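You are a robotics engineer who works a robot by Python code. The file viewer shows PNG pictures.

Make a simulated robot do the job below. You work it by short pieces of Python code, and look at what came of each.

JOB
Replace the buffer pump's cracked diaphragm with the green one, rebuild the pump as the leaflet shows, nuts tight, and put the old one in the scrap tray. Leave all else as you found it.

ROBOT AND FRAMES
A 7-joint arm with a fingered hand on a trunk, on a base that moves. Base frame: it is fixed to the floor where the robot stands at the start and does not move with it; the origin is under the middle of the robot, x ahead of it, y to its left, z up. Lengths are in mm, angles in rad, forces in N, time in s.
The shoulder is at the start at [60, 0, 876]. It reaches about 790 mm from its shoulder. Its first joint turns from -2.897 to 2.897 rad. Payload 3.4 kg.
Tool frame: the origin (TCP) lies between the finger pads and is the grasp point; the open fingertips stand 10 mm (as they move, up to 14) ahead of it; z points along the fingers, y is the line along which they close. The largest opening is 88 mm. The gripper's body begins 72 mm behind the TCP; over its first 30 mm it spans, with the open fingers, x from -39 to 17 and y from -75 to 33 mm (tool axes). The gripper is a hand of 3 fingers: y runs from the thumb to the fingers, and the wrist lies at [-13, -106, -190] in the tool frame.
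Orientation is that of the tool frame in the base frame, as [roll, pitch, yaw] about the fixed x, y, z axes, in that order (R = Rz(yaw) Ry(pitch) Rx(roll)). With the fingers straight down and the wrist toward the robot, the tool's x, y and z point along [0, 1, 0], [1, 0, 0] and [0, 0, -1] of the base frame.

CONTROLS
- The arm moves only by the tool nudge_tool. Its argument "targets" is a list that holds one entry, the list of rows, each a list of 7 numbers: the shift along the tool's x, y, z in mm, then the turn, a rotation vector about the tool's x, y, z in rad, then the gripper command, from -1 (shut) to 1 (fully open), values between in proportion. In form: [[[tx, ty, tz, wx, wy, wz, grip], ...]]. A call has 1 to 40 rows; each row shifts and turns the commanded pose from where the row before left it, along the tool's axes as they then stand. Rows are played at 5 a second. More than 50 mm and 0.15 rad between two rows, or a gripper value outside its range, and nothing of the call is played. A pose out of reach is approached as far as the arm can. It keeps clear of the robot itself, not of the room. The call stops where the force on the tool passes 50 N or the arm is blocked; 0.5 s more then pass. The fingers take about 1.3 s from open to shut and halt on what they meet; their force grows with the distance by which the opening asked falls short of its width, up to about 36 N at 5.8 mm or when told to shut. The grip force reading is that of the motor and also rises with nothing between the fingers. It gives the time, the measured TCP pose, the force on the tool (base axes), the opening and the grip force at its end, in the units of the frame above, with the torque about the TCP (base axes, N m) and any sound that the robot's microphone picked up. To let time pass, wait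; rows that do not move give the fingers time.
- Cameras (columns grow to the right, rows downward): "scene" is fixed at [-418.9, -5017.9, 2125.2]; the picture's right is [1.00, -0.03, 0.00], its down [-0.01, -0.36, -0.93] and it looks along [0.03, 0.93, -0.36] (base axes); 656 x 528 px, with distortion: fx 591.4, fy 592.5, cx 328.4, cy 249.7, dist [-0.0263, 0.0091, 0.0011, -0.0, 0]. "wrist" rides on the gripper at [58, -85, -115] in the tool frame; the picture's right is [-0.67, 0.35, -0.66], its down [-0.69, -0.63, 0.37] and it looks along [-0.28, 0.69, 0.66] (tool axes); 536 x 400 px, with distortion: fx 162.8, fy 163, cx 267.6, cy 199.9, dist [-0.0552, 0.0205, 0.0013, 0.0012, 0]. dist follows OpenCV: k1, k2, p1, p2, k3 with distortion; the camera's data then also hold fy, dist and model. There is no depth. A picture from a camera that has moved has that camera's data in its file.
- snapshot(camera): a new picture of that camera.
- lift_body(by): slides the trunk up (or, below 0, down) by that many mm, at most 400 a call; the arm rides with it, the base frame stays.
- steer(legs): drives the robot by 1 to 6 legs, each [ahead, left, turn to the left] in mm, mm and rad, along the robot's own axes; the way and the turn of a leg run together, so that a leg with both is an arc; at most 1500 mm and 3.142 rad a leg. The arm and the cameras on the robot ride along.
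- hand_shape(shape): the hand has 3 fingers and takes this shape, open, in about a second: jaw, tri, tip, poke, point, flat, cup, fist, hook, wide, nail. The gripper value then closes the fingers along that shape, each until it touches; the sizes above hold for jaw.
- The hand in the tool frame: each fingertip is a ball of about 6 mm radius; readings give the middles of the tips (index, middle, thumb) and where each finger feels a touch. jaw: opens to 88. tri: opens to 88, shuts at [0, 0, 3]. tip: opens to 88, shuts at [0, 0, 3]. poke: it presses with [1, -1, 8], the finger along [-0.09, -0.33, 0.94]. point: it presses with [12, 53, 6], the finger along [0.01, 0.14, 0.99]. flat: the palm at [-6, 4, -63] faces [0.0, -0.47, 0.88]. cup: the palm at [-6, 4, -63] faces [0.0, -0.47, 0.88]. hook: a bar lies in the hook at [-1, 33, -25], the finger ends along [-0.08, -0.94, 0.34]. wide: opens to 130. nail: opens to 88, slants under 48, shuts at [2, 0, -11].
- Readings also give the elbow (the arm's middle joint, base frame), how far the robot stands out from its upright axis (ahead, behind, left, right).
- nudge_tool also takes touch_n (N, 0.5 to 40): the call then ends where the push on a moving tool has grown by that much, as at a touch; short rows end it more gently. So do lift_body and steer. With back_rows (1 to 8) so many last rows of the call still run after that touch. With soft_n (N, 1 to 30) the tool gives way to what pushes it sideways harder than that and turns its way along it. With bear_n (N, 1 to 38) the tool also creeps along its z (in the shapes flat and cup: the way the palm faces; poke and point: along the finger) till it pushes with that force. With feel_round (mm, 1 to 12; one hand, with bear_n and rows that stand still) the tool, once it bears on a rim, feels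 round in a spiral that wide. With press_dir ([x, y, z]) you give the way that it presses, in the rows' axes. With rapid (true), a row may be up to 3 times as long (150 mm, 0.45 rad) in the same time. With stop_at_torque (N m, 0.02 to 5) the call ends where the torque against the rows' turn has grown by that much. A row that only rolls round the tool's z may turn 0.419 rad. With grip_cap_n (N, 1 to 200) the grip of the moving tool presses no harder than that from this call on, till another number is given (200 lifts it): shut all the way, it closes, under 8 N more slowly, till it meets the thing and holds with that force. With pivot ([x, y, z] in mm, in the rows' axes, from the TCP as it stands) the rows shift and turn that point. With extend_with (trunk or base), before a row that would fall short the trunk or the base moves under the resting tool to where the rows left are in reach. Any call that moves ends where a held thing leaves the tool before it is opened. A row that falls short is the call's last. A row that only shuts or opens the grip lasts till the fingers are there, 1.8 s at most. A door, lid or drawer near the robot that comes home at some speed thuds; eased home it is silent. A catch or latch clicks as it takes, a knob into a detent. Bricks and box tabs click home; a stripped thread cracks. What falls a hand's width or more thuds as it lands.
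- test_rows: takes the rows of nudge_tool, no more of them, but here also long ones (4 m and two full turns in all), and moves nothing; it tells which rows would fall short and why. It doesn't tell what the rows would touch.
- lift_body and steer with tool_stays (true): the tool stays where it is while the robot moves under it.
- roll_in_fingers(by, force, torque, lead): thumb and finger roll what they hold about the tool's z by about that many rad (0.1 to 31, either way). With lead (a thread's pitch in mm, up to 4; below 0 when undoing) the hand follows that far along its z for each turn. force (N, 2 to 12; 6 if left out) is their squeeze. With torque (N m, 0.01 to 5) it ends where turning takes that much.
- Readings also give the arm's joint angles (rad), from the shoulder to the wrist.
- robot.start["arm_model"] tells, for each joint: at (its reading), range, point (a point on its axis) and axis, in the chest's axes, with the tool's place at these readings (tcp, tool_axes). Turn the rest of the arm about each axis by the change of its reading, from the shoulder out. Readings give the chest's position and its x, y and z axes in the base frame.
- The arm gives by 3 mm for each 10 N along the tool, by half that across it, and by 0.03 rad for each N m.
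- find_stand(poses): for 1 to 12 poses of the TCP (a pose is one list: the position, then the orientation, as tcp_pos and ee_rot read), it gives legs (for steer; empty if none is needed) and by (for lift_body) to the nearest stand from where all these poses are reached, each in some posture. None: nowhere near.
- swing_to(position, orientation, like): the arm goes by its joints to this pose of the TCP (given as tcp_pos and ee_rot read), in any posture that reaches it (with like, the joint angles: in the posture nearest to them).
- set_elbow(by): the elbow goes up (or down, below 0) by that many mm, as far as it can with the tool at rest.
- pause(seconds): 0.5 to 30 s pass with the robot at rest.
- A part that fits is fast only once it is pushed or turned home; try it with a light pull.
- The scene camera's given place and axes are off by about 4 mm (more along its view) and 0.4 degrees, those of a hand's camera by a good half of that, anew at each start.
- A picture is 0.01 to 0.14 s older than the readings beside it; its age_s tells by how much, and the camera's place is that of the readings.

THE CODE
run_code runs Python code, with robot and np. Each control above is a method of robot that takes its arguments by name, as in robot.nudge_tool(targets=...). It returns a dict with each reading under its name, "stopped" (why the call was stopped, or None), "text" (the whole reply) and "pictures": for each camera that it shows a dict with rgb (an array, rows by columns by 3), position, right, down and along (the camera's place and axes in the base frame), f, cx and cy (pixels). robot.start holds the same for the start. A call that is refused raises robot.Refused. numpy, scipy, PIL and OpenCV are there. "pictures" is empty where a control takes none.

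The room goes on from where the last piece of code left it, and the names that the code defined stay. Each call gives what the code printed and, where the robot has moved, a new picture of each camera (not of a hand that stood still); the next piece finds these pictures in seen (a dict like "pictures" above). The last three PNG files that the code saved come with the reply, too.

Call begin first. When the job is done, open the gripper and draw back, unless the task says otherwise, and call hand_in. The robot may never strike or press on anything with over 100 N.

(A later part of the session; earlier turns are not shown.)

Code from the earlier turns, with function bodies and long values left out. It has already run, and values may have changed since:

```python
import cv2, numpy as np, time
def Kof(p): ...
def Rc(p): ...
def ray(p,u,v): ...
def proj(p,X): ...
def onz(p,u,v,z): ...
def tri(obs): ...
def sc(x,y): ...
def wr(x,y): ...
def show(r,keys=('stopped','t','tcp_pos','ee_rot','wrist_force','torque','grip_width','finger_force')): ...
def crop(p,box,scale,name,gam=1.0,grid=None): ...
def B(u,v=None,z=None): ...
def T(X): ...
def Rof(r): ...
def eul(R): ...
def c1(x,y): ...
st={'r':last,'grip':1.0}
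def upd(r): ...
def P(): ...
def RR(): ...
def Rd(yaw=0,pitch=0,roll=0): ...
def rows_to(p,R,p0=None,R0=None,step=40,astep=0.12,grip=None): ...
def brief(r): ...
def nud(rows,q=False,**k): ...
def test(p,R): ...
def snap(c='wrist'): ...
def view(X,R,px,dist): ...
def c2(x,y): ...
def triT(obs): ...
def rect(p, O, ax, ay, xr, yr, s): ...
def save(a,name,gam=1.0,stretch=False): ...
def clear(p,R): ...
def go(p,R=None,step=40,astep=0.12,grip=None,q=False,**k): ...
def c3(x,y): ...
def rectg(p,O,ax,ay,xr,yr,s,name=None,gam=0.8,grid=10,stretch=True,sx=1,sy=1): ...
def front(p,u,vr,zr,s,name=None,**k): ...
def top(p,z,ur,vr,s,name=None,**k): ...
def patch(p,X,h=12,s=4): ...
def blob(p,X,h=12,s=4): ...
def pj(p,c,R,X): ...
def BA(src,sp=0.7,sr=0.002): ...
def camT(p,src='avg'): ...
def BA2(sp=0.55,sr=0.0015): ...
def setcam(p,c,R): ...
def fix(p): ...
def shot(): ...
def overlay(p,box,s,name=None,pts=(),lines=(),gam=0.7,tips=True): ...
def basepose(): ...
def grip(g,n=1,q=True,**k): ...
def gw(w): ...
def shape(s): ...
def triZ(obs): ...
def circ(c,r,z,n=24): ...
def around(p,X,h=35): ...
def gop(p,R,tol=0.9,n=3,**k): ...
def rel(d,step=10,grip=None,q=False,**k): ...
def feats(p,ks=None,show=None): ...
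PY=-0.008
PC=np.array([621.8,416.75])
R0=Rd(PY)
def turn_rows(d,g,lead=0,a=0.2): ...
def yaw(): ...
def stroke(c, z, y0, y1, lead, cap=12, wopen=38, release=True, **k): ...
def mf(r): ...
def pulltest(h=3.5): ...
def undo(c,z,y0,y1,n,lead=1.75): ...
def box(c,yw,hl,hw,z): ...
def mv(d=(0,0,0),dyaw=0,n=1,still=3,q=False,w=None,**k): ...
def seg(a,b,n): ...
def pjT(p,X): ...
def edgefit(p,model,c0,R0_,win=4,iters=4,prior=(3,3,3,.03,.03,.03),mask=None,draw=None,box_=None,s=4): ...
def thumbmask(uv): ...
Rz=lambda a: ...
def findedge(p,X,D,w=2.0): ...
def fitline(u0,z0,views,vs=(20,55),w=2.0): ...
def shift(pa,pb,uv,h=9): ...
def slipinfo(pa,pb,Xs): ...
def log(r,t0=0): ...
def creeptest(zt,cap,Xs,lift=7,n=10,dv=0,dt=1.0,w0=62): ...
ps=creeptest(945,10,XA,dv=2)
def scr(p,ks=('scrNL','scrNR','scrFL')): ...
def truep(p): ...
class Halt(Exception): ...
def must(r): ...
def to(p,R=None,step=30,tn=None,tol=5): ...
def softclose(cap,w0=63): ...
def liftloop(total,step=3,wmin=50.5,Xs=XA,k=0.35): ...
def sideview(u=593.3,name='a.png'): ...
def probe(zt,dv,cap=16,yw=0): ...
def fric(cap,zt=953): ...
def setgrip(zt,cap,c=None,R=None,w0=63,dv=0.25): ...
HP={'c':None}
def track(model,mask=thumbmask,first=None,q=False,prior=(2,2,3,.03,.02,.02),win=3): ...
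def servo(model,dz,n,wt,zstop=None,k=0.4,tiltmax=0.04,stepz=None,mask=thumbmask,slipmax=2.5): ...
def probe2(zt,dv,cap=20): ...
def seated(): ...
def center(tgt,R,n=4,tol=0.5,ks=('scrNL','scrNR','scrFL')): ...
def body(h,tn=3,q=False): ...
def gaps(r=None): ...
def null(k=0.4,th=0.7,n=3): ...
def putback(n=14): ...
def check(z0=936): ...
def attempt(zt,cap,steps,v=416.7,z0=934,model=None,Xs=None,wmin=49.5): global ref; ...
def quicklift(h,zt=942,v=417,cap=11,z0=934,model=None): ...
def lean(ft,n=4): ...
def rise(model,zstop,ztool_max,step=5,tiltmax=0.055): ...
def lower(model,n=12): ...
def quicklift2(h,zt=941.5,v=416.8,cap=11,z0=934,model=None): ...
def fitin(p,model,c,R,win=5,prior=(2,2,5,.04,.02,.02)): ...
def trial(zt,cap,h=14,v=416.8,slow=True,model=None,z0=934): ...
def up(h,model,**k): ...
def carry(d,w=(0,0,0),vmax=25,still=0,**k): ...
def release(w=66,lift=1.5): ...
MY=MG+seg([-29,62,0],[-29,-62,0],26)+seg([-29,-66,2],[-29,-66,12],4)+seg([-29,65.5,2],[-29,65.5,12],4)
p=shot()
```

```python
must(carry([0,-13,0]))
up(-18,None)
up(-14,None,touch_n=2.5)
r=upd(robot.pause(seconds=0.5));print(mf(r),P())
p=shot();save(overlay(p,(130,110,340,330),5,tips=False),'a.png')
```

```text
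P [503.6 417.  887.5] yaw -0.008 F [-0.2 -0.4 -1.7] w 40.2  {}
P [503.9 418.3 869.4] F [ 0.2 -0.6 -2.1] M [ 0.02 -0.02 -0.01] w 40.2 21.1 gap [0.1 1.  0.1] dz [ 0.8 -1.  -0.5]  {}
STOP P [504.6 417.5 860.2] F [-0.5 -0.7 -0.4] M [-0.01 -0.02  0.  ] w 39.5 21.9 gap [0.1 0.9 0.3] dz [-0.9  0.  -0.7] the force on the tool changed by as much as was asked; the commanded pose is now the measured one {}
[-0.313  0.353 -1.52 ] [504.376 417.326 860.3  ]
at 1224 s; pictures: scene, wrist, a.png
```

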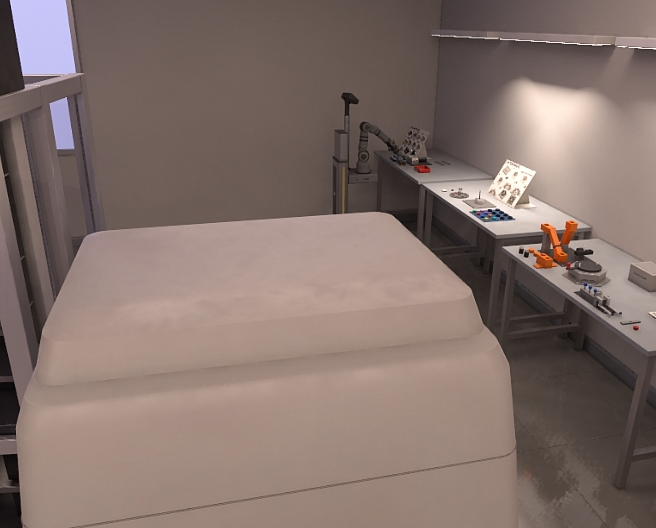

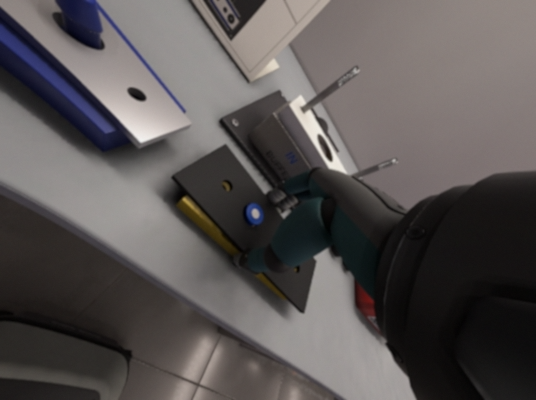

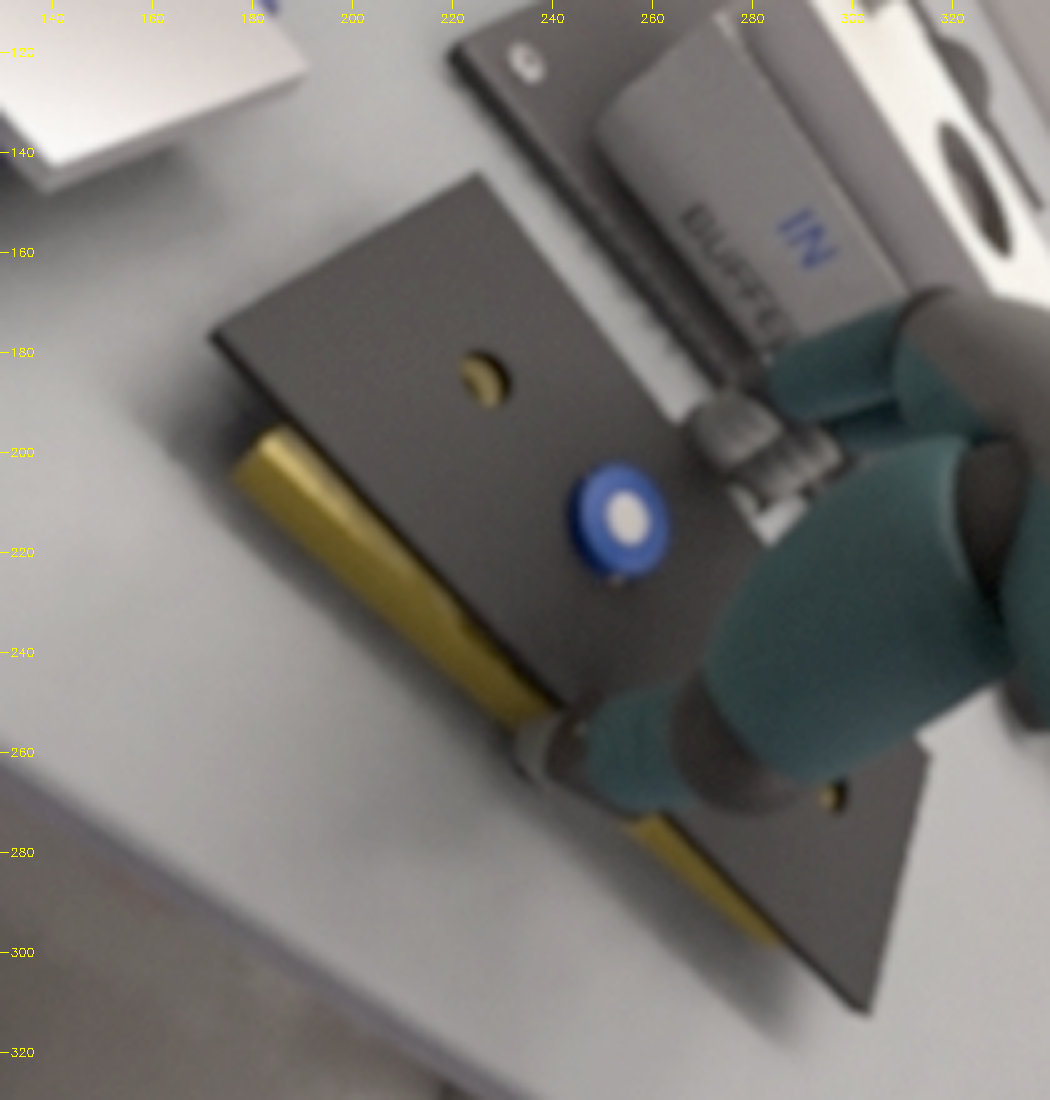

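```python
def release(w=66,lift=1.5,caps=(15,8,4,2)):
    for c in caps:
        must(grip(-1,2,grip_cap_n=c))
    print(st['r']['grip_width'],mf(st['r']).round(1))
    R=RR();g=gw(w);g0=gw(st['r']['grip_width'])
    r=nud([[*map(float,R.T@np.array([0,0,lift/4])),0,0,0,float(g0+(g-g0)*(i+1)/4)] for i in range(4)]+[[0,0,0,0,0,0,g]]*2,q=True);must(r);print('open',r['grip_width'],mf(r).round(1),P().round(1),{k:r[k] for k in r if 'sound' in k or 'hear' in k})
release()
p=shot();save(overlay(p,(130,110,340,330),5,tips=False),'a.png')
up(60,None)
p=shot();top(p,868,(455,555),(320,515),5,'b.png')
up(85,None)
```

```text
46.0 [ 0.1 -0.1 -0.2]
open 65.6 [-0.2  0.6 -0.2] [506.  417.5 861.7] {}
P [505.1 415.9 922.8] F [ 1.   0.1 -0.1] M [-0.02 -0.03  0.01] w 65.6 0.0 gap [nan nan nan] dz [nan nan nan]  {}
P [ 505.3  418.2 1006.6] F [-0.2  0.  -0.6] M [-0.02 -0.03  0.01] w 65.6 0.1 gap [nan nan nan] dz [nan nan nan]  {}
at 1233 s; pictures: scene, wrist, a.png, b.png
```

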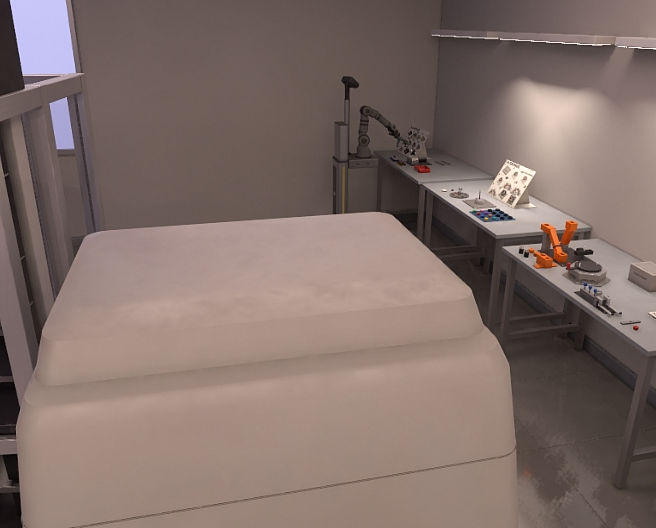

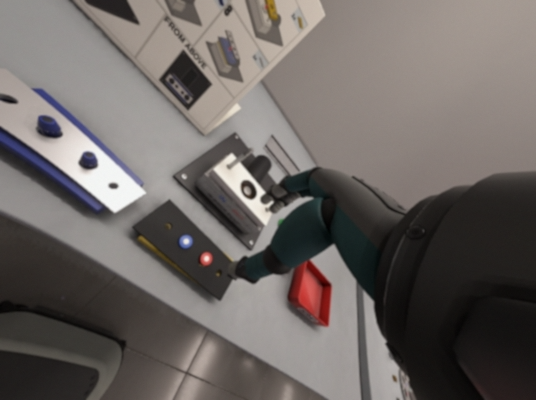

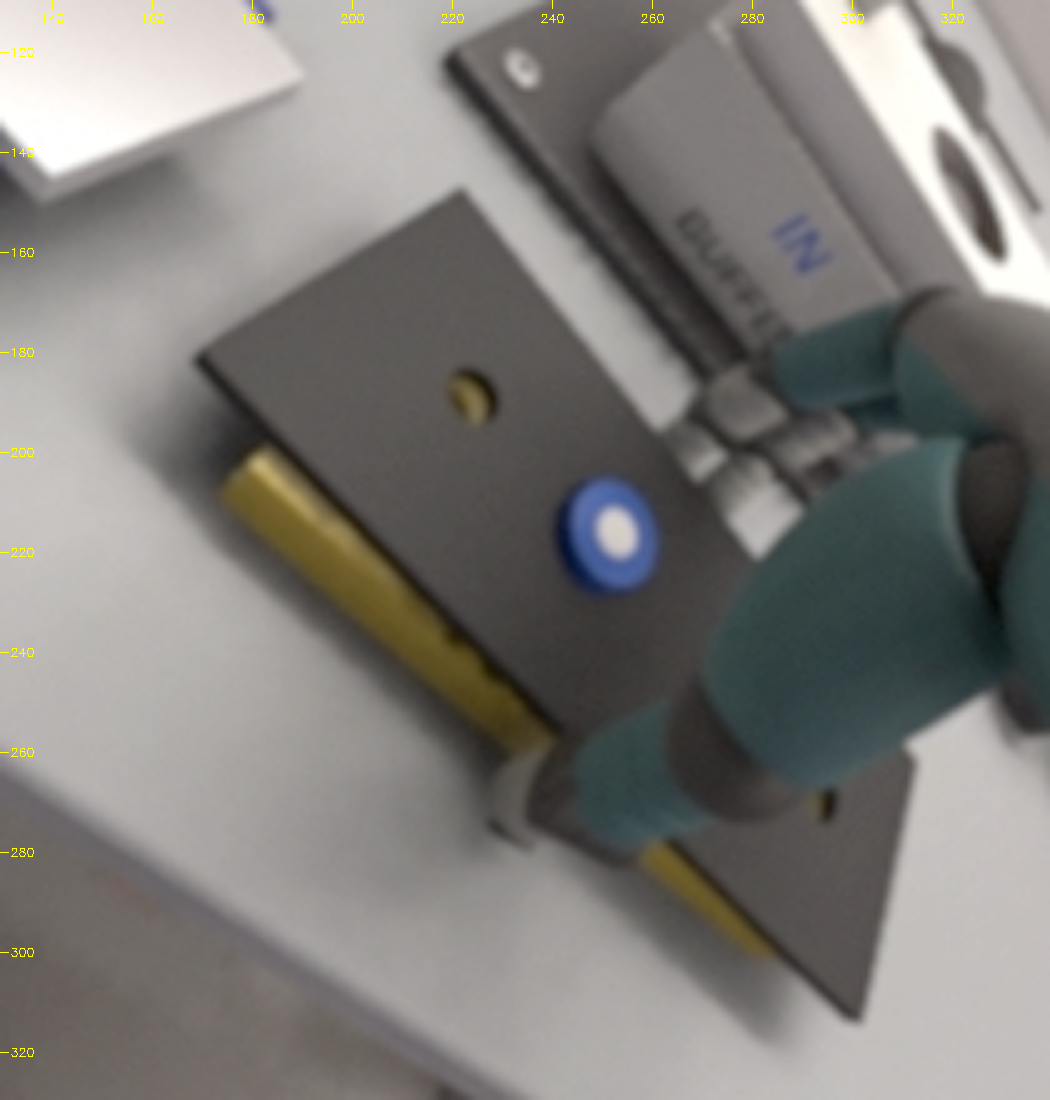

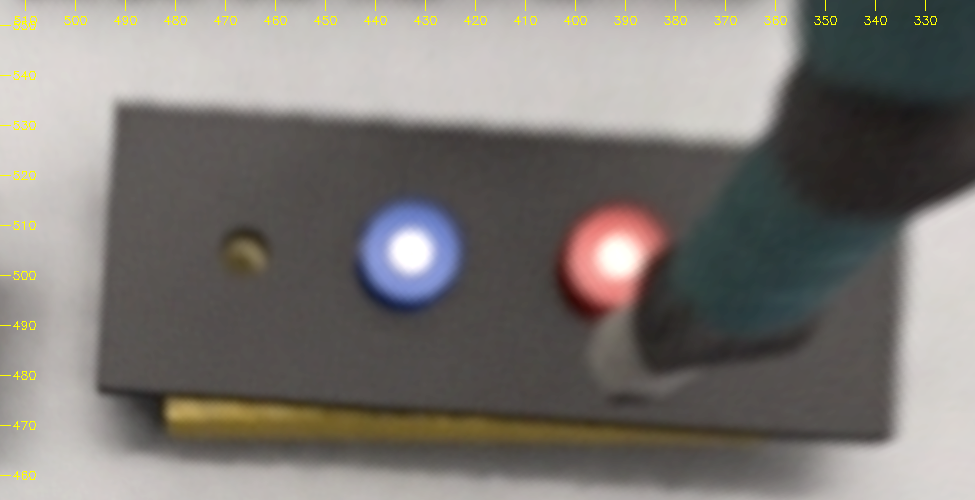

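```python
to([600,400,1010],Rd(-0.3))
pc1=shot();top(pc1,916,(575,670),(335,500),6,'a.png')
to([PC[0],417,1005],R0)
must(grip(gw(70),2))
print(st['r']['trunk travel left (down, up)'])
up(-80,None)
center([PC[0],417.0,922],R0)
MC=seg([-29,62,16],[-29,-62,16],26)+seg([29,62,16],[29,-62,16],26)+seg([-26,65,16],[26,65,16],10)+seg([-26,-65,16],[26,-65,16],10)
c,R=track(MC,first=(np.array([*PC,900]),Rz(PY)))
save(HP['a'],'b.png');print(st['r']['trunk travel left (down, up)'])
```

```text
at [ 600.5  400.6 1011.1] yaw -0.299 w 65.8 0.1 F [-0.4 -0.1 -0.6]
at [ 621.6  416.6 1006.6] yaw -0.005 w 65.8 0.1 F [-0.1 -0.1 -0.2]
[-576.0, 14.0]
P [620.4 416.6 926.8] F [ 0.7 -0.7  0.4] M [-0.01  0.05 -0.01] w 69.7 0.1 gap [nan nan nan] dz [nan nan nan]  {}
centred [620.9 416.6] 920.8 yaw -0.005
   plate [ -0.8   2.2 901.8] [-0.027 -0.003 -0.02 ] | in tool [ 2.4  0.4 19.1] [-0.029 -0.004 -0.015] rms 0.08
[-496.0, 94.0]
at 1240 s; pictures: scene, wrist, a.png, b.png
```

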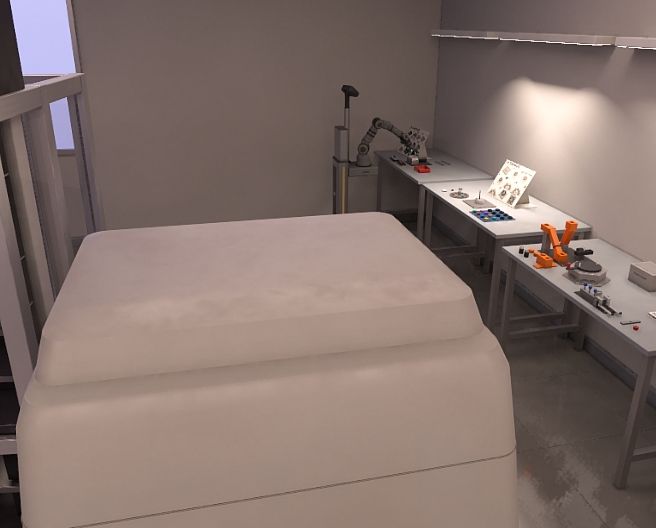

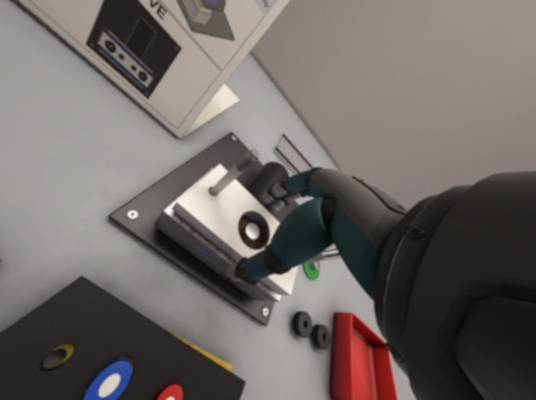

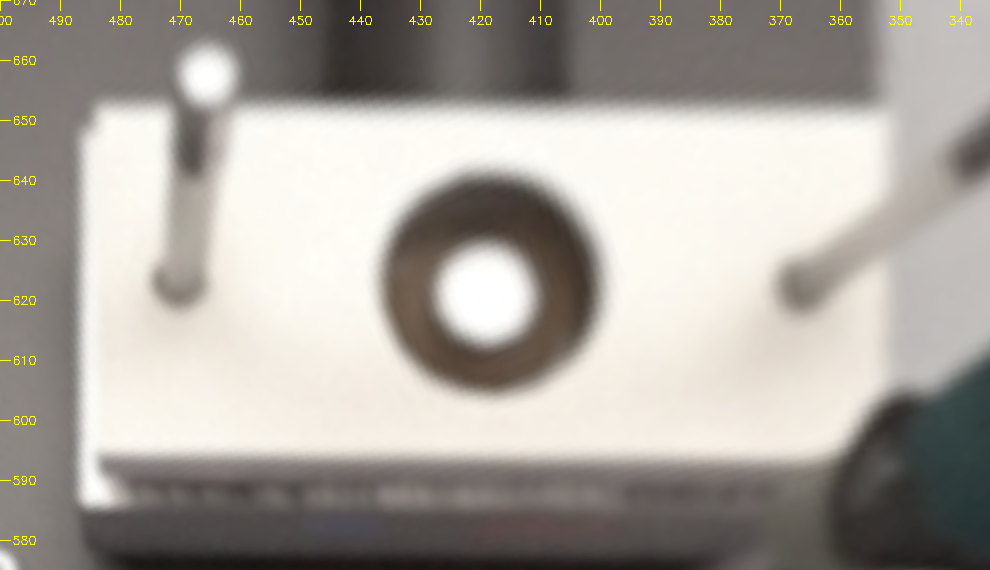

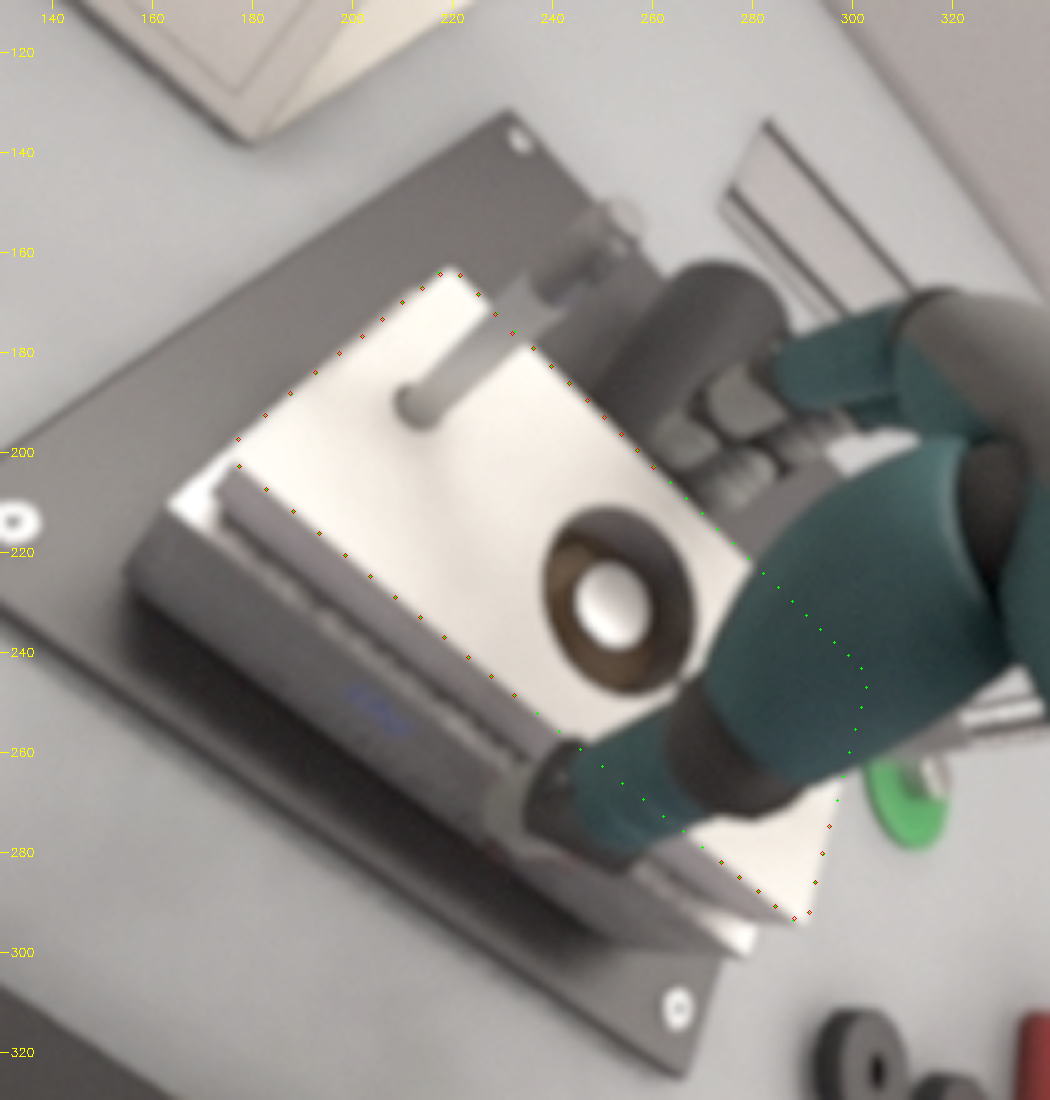

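```python
pc2=HP['p']
up(-11,None,touch_n=3)
r=upd(robot.pause(seconds=0.5));print(P(),mf(r))
p=shot();print(truep(p))
```

```text
STOP P [621.  416.6 915. ] F [-1.3  0.2  1.4] M [-0.05 -0.06  0.02] w 69.9 0.1 gap [nan 1.9 nan] dz [nan  7. nan] the force on the tool changed by as much as was asked; the commanded pose is now the measured one {}
[621.085 416.581 915.3  ] [-0.335  0.061  1.42 ]
[621.074 417.718]
at 1242 s; pictures: scene, wrist
```

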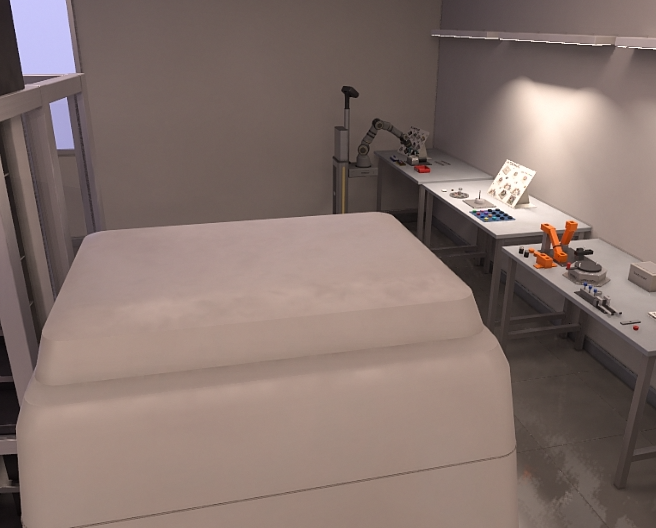

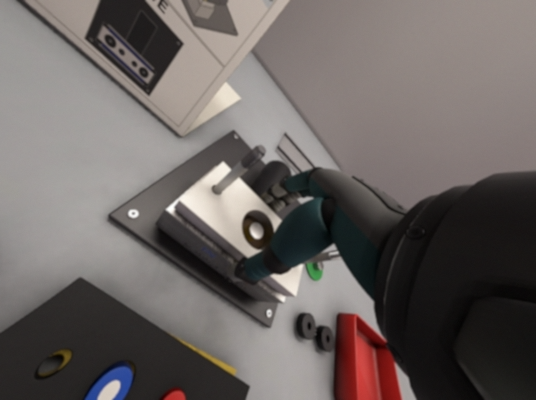

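```python
r=st['r'];print(r['fingertips'],r.get('touch'))
for t in r['touch']:
    if t is not None: print(P()+RR()@np.array(t))
up(8,None)
up(60,None)
to([560,400,1000],Rd(-0.3));to([530,385,975],Rd(-0.3,0.3)); to([520,385,935],Rd(-0.3,0.45)); ps=shot()
front(ps,592.8,(335,500),(850,990),6,'a.png',grid=5)
save(overlay(ps,(110,110,340,330),4,tips=False),'b.png')
to([530,385,975],Rd(-0.3,0.3));to([560,390,1010],Rd(-0.3))
```

```text
[[8.4, 41.7, 4.2], [-8.2, 40.8, 4.6], [0.2, -42.0, 1.5]] [None, [-3.8, 41.6, 10.2], None]
[662.683 412.601 905.159]
P [620.4 416.4 921.7] F [ 0.1  0.7 -0.8] M [ 0.01  0.02 -0.03] w 70.1 0.0 gap [nan nan nan] dz [nan nan nan]  {}
P [620.8 418.7 981.5] F [ 0.7  0.8 -0.4] M [ 0.04 -0.02 -0.03] w 70.1 0.1 gap [nan nan nan] dz [nan nan nan]  {}
at [ 561.6  398.2 1000.7] yaw -0.304 w 70.1 0.1 F [ 0.1 -0.1  0.7]
at [528.7 386.2 975.2] yaw -0.298 w 70.1 0.1 F [ 0.1  0.2 -1. ]
at [523.8 384.7 945.4] yaw -0.301 w 70.1 0.0 F [0.  0.2 1.1]
Traceback (most recent call last):
  File "code119", line 6, in <module>
    to([560,400,1000],Rd(-0.3));to([530,385,975],Rd(-0.3,0.3)); to([520,385,935],Rd(-0.3,0.45)); ps=shot()
                                                                ~~^^^^^^^^^^^^^^^^^^^^^^^^^^^^^
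  File "code54", line 13, in to
    if e>tol+3: raise Halt('off by %.1f'%e)
                ^^^^^^^^^^^^^^^^^^^^^^^^^^^
Halt: off by 11.1
at 1248 s; pictures: scene, wrist
```

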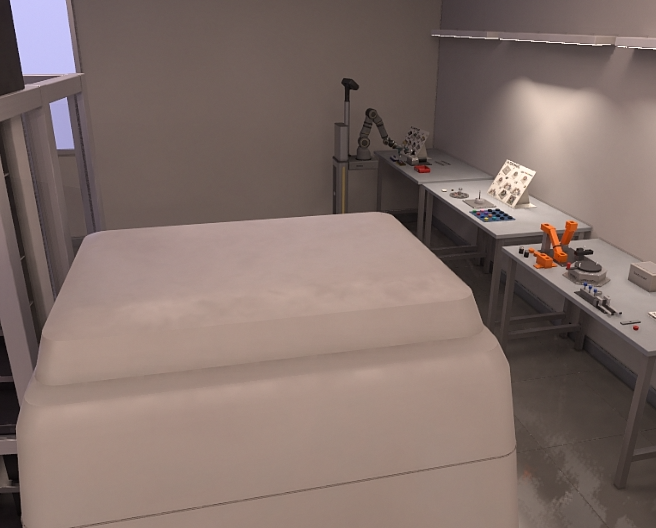

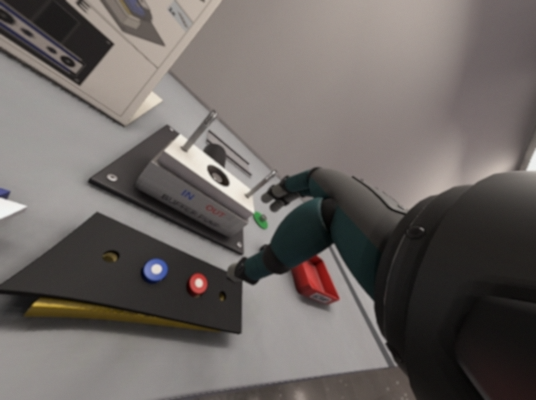

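```python
ps=shot()
front(ps,592.8,(335,500),(850,990),6,'a.png',grid=5)
save(overlay(ps,(120,100,300,260),6,tips=False),'b.png')
to([530,385,975],Rd(-0.3,0.3));to([560,390,1010],Rd(-0.3))
```

```text
at [529.9 383.7 974.5] yaw -0.297 w 70.1 0.1 F [-1.   0.   0.6]
at [ 557.9  390.  1010.6] yaw -0.303 w 70.1 0.0 F [ 0.   0.6 -0.1]
at 1250 s; pictures: scene, wrist, a.png, b.png
```

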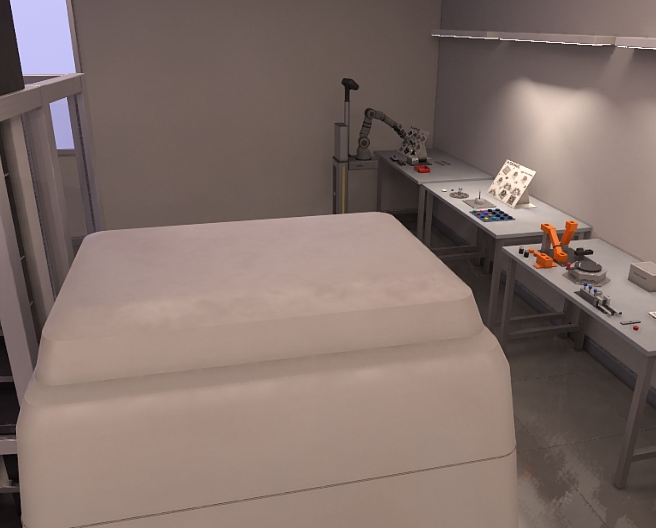

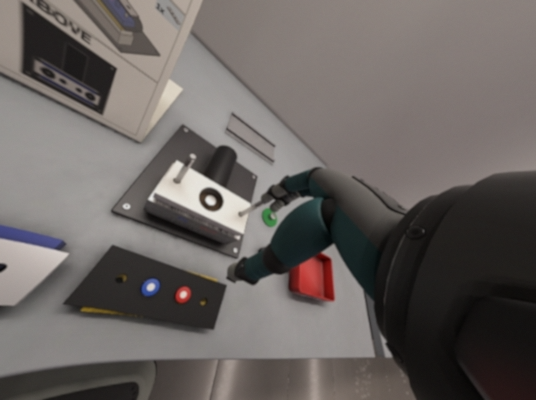

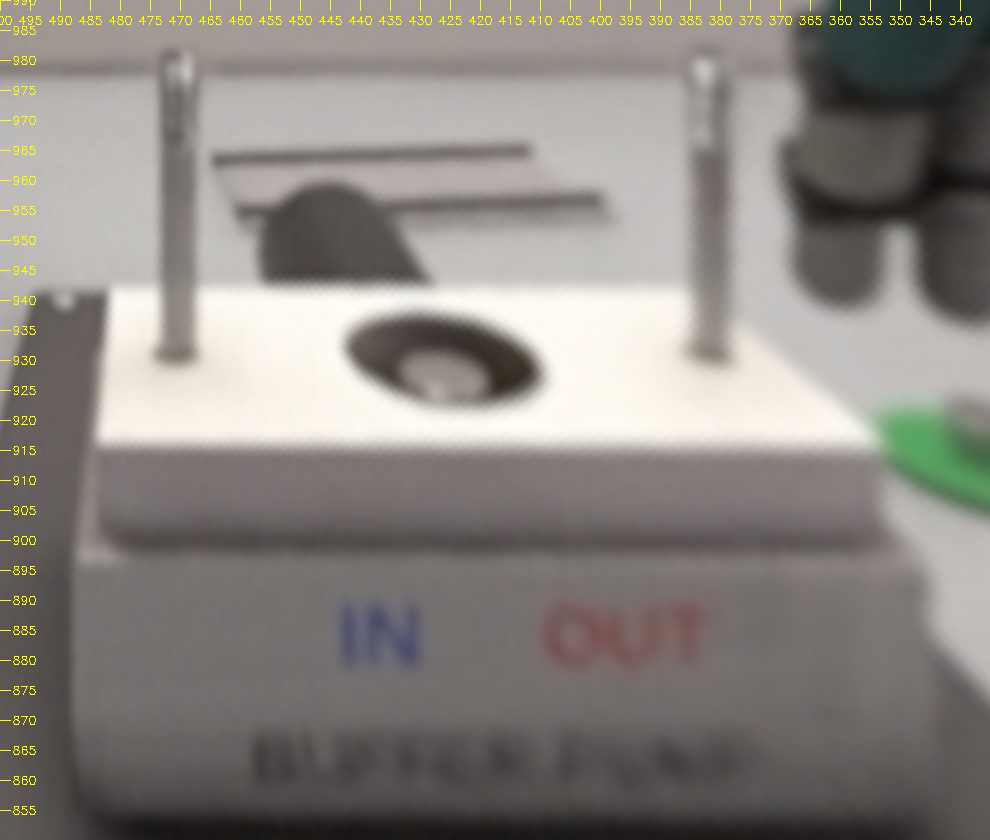

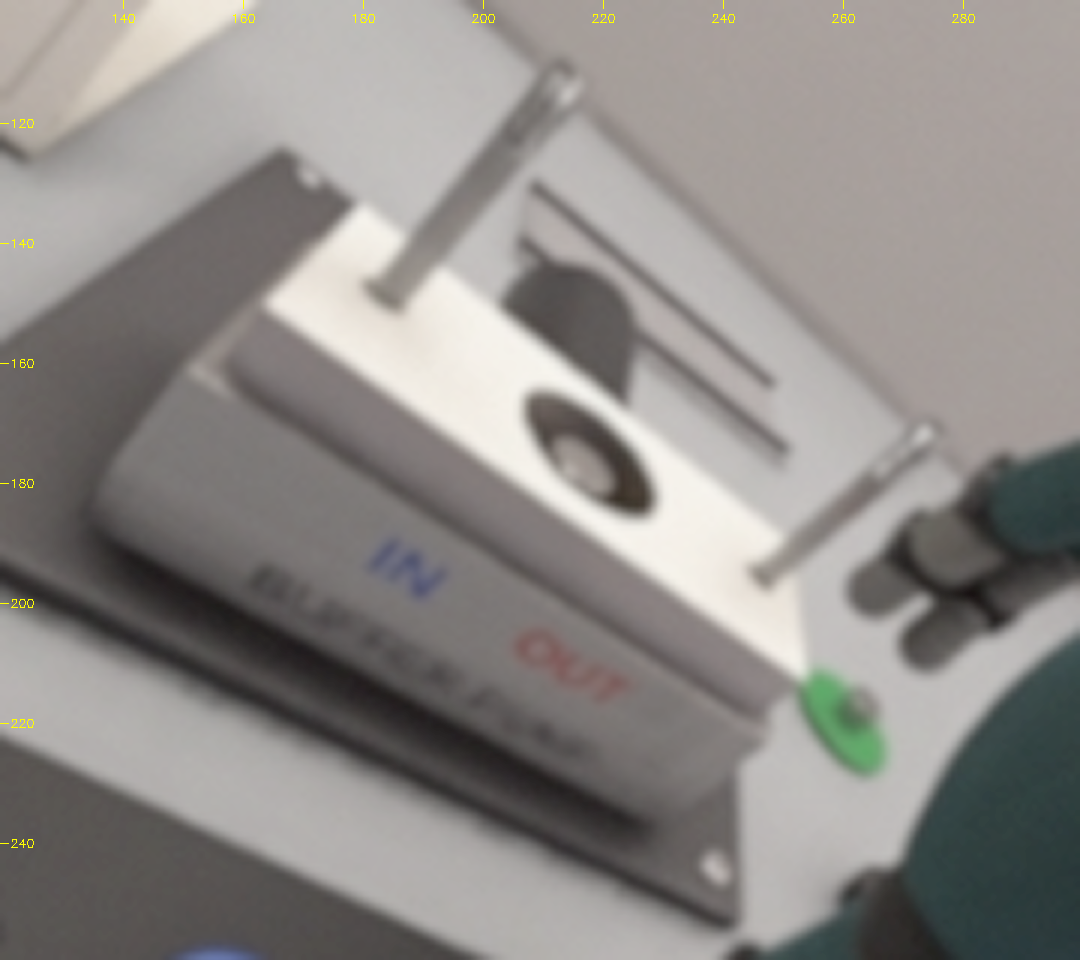

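```python
to([640,420,1010],Rd(-1.1));to([660,400,1005],Rd(-1.5))
pm=shot()
def cyl(u,zc,r): 
    an=np.linspace(0,np.pi,13);return np.c_[np.full(13,u),PC[1]+r*np.cos(an),zc+r*np.sin(an)]
save(overlay(pm,(110,130,300,330),5,tips=False,lines=[cyl(656,884,21),cyl(760,884,21)]),'a.png')
save(overlay(pm,(110,130,300,330),5,tips=False),'b.png')
print(T(pm['position']))
```

```text
at [ 641.4  422.5 1010.1] yaw -1.098 w 70.1 0.1 F [0.6 0.2 0. ]
at [ 661.   400.7 1003.9] yaw -1.500 w 70.1 0.1 F [-0.3  0.2 -0.7]
[ 711.044  488.928 1120.346]
at 1253 s; pictures: scene, wrist, a.png, b.png
```

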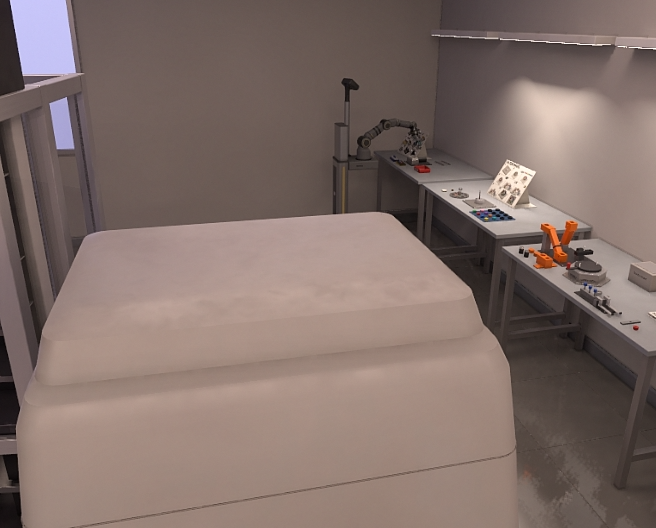

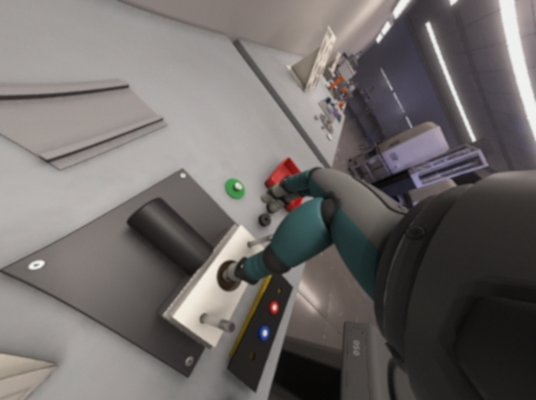

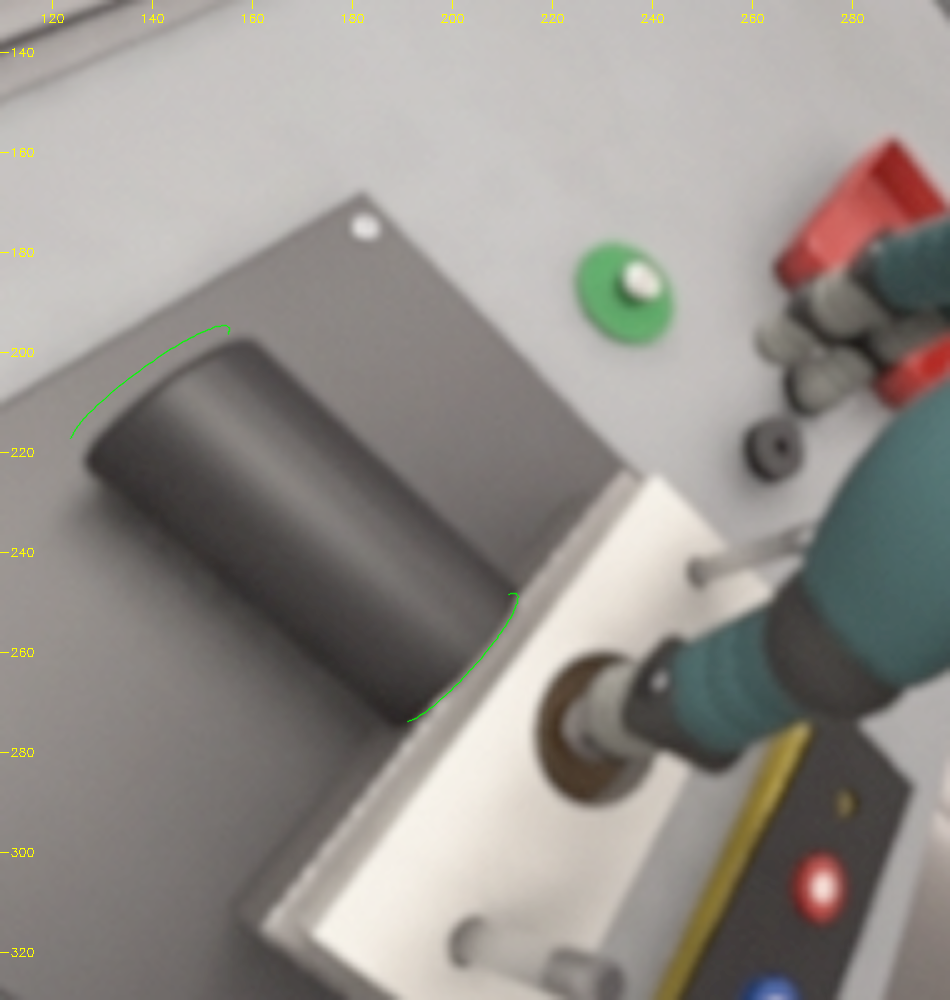

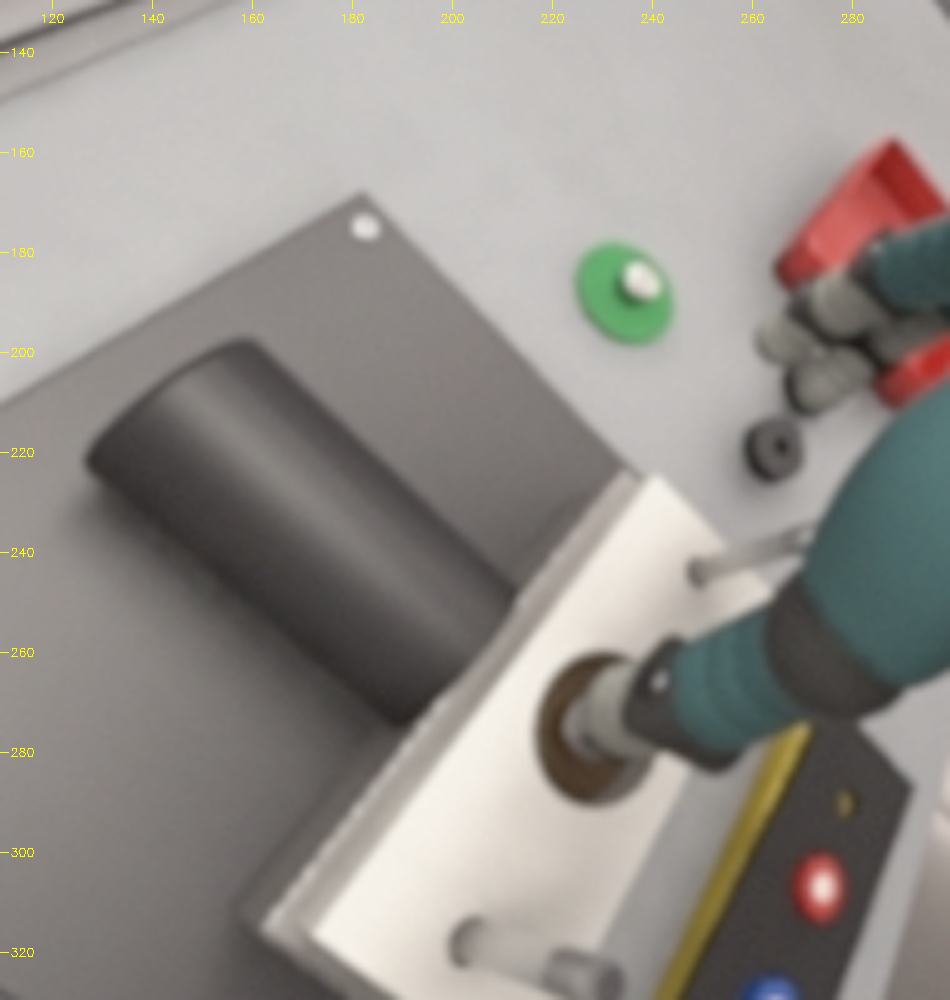

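```python
to([640,420,1010],Rd(-0.8));to([PC[0],417,1005],R0)
must(grip(gw(65),2))
up(-80,None)
center([PC[0],416.9,922],R0)
up(-10,None,touch_n=2.5)
p=shot();print(truep(p))
must(grip(-1,4,grip_cap_n=4));log(st['r'])
r=mv([0,0,-3],n=3,still=2,touch_n=8);log(r)
```

```text
at [ 638.3  416.7 1011.3] yaw -0.797 w 70.1 0.2 F [ 0.2 -0.4 -0.3]
at [ 623.5  418.6 1004.4] yaw -0.008 w 70.1 0.1 F [-0.7 -0.5  1.1]
P [623.3 418.6 925.7] F [-0.5  1.2 -0.2] M [-0.01  0.02 -0.01] w 67.4 0.1 gap [nan nan nan] dz [nan nan nan]  {}
centred [621.7 416.9] 921.5 yaw -0.010
STOP P [621.7 416.3 914.8] F [ 0.6 -1.1  0.4] M [-0.02 -0.04 -0.03] w 67.4 0.0 gap [nan 0.2 nan] dz [nan 7.3 nan] the force on the tool changed by as much as was asked; the commanded pose is now the measured one {}
[621.608 416.981]
t 1264.2 F [ 1.1 -0.   0.5] w 57.2 4.1 [[6.9, 32.8, 3.7], [-7.8, 33.0, 2.7], [0.7, -34.9, 2.4]] [[6.3, 31.0, 5.6], [-6.9, 28.1, 3.4], [-0.7, -29.6, 2.6]]
P [622.3 416.3 913.7] yaw -0.009 z [ 0.004 -0.004] F [1.5 1.3 4.2] M [ 0.02 -0.14  0.05] w 57.2 3.9 {} 
t 1265.4 F [1.5 1.3 4.2] w 57.2 3.9 [[7.2, 32.9, 2.8], [-7.8, 33.0, 2.7], [0.7, -34.9, 2.4]] [[5.0, 34.4, 7.3], [-7.1, 28.9, 2.5], [-0.4, -30.0, 1.9]]
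at 1265 s; pictures: scene, wrist
```

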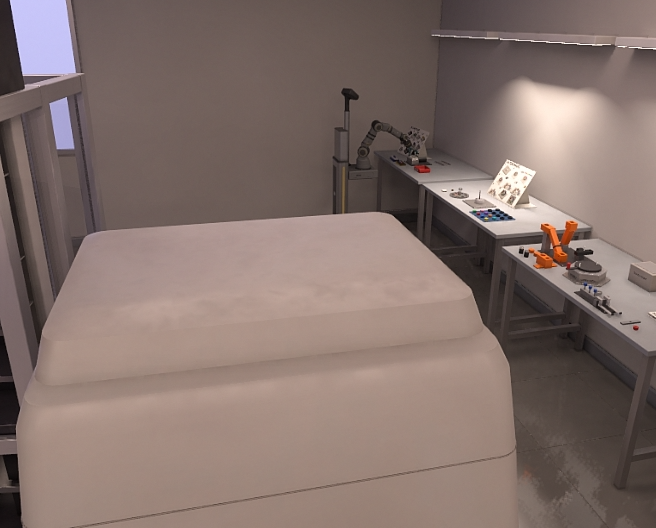

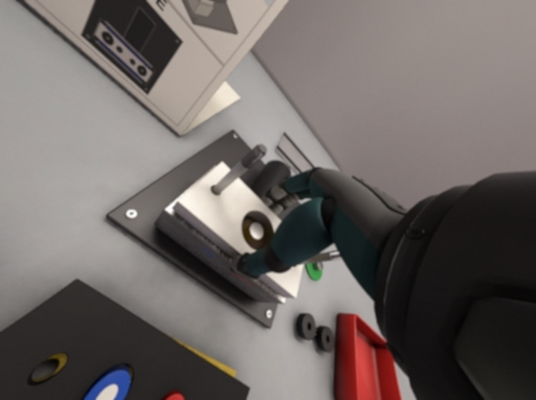

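```python
r=mv([0,0,-3],n=3,still=2,touch_n=6);log(r)
for c in (7,10,13,16,18): must(grip(-1,2,grip_cap_n=c))
log(st['r'])
print(P())
c,R=track(MC,first=(np.array([*PC,900]),Rz(PY)))
save(HP['a'],'a.png')
```

```text
STOP P [623.3 417.  913.5] yaw -0.008 z [ 0.012 -0.007] F [ 0.4  0.1 10. ] M [-0.02  0.06 -0.01] w 55.2 3.8 {} stopped in row 5: the force on the tool changed by as much as was aske
t 1267.1 F [ 0.4  0.1 10. ] w 55.2 3.8 [[8.4, 32.4, 3.0], [-7.0, 31.7, 3.2], [0.7, -34.9, 2.4]] [[7.6, 28.4, 3.8], [-7.1, 27.1, 2.5], [0.1, -30.2, 3.0]]
t 1270.0 F [ 0.1 -0.3  1.2] w 52.0 17.6 [[8.1, 30.5, 2.5], [-7.5, 30.8, 2.9], [-0.4, -34.2, 3.0]] [[6.9, 28.3, 4.1], [-7.5, 26.2, 2.8], [0.1, -31.1, 2.9]]
[623.585 417.275 913.7  ]
   plate [ -1.3   2.4 901.9] [-0.018 -0.003 -0.024] | in tool [ 1.6 -3.  11.8] [-0.014  0.011 -0.016] rms 0.06
at 1270 s; pictures: scene, wrist, a.png
```

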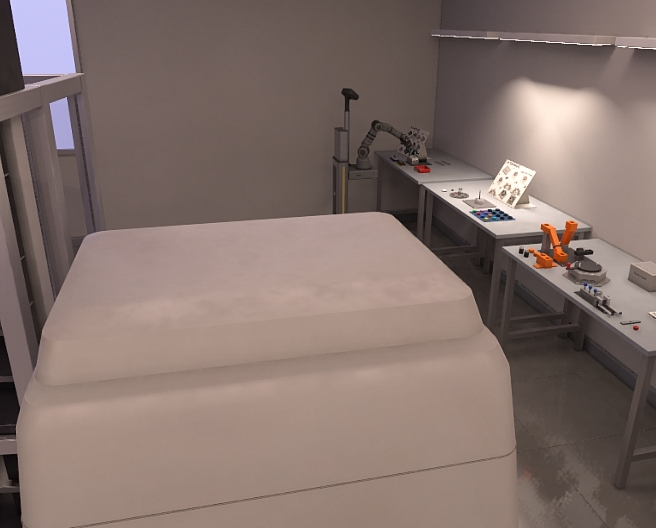

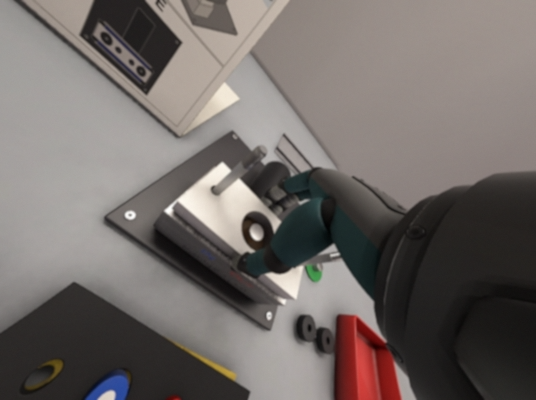

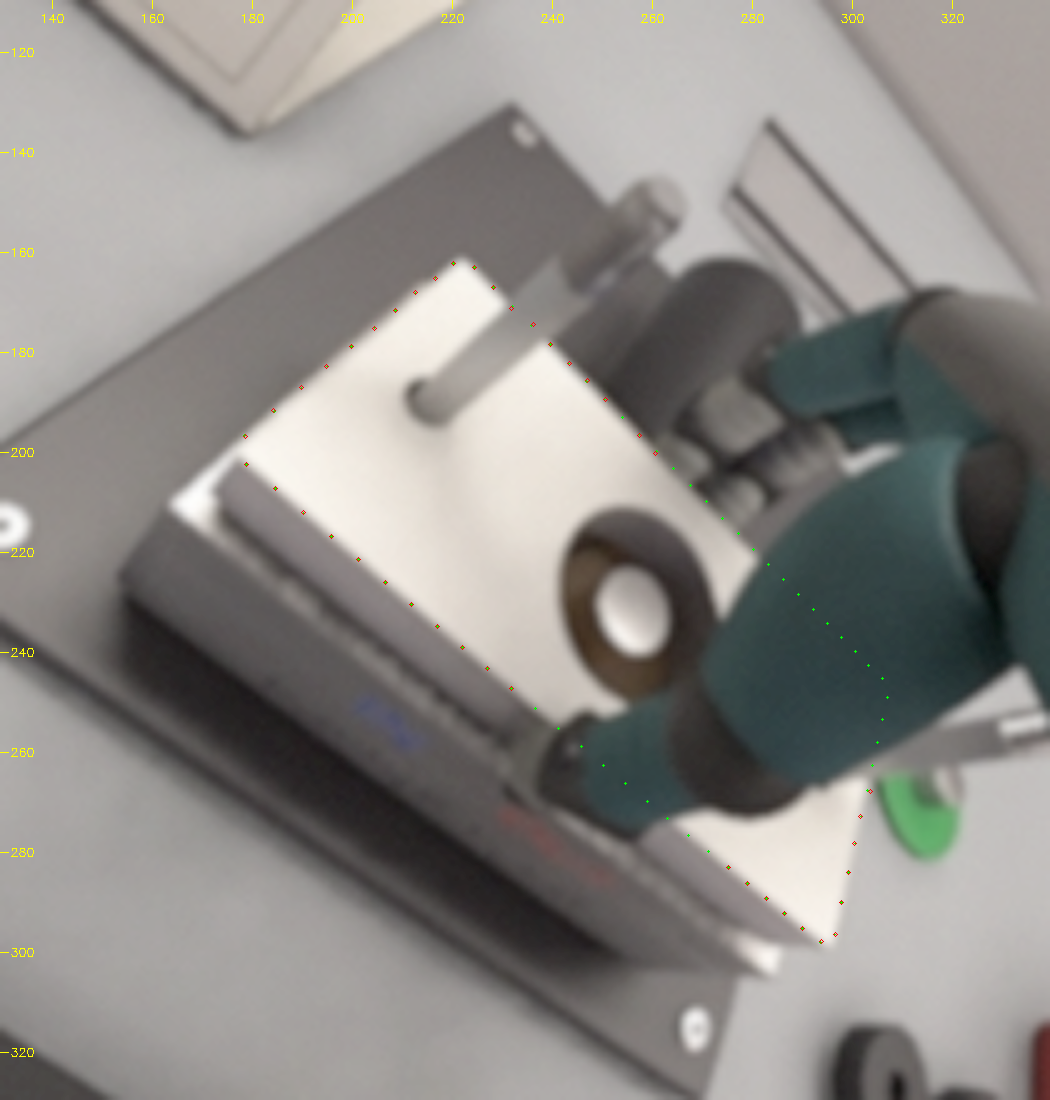

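```python
print(st['r']['trunk travel left (down, up)'])
up(12,MC)
save(HP['a'],'a.png')
```

```text
[-470.0, 120.0]
P [624.3 416.8 925.1] F [-0.5 -1.2 -0.9] M [-0.02  0.    0.01] w 52.1 17.4 gap [3.2 3.4 2.9] dz [ 0.2  0.7 -0.2]  {}
   plate [ -1.    1.5 912.4] [ 0.     0.004 -0.012] | in tool [ 1.3 -3.3 12. ] [ 0.003  0.016 -0.005] rms 0.08
at 1271 s; pictures: scene, wrist, a.png
```

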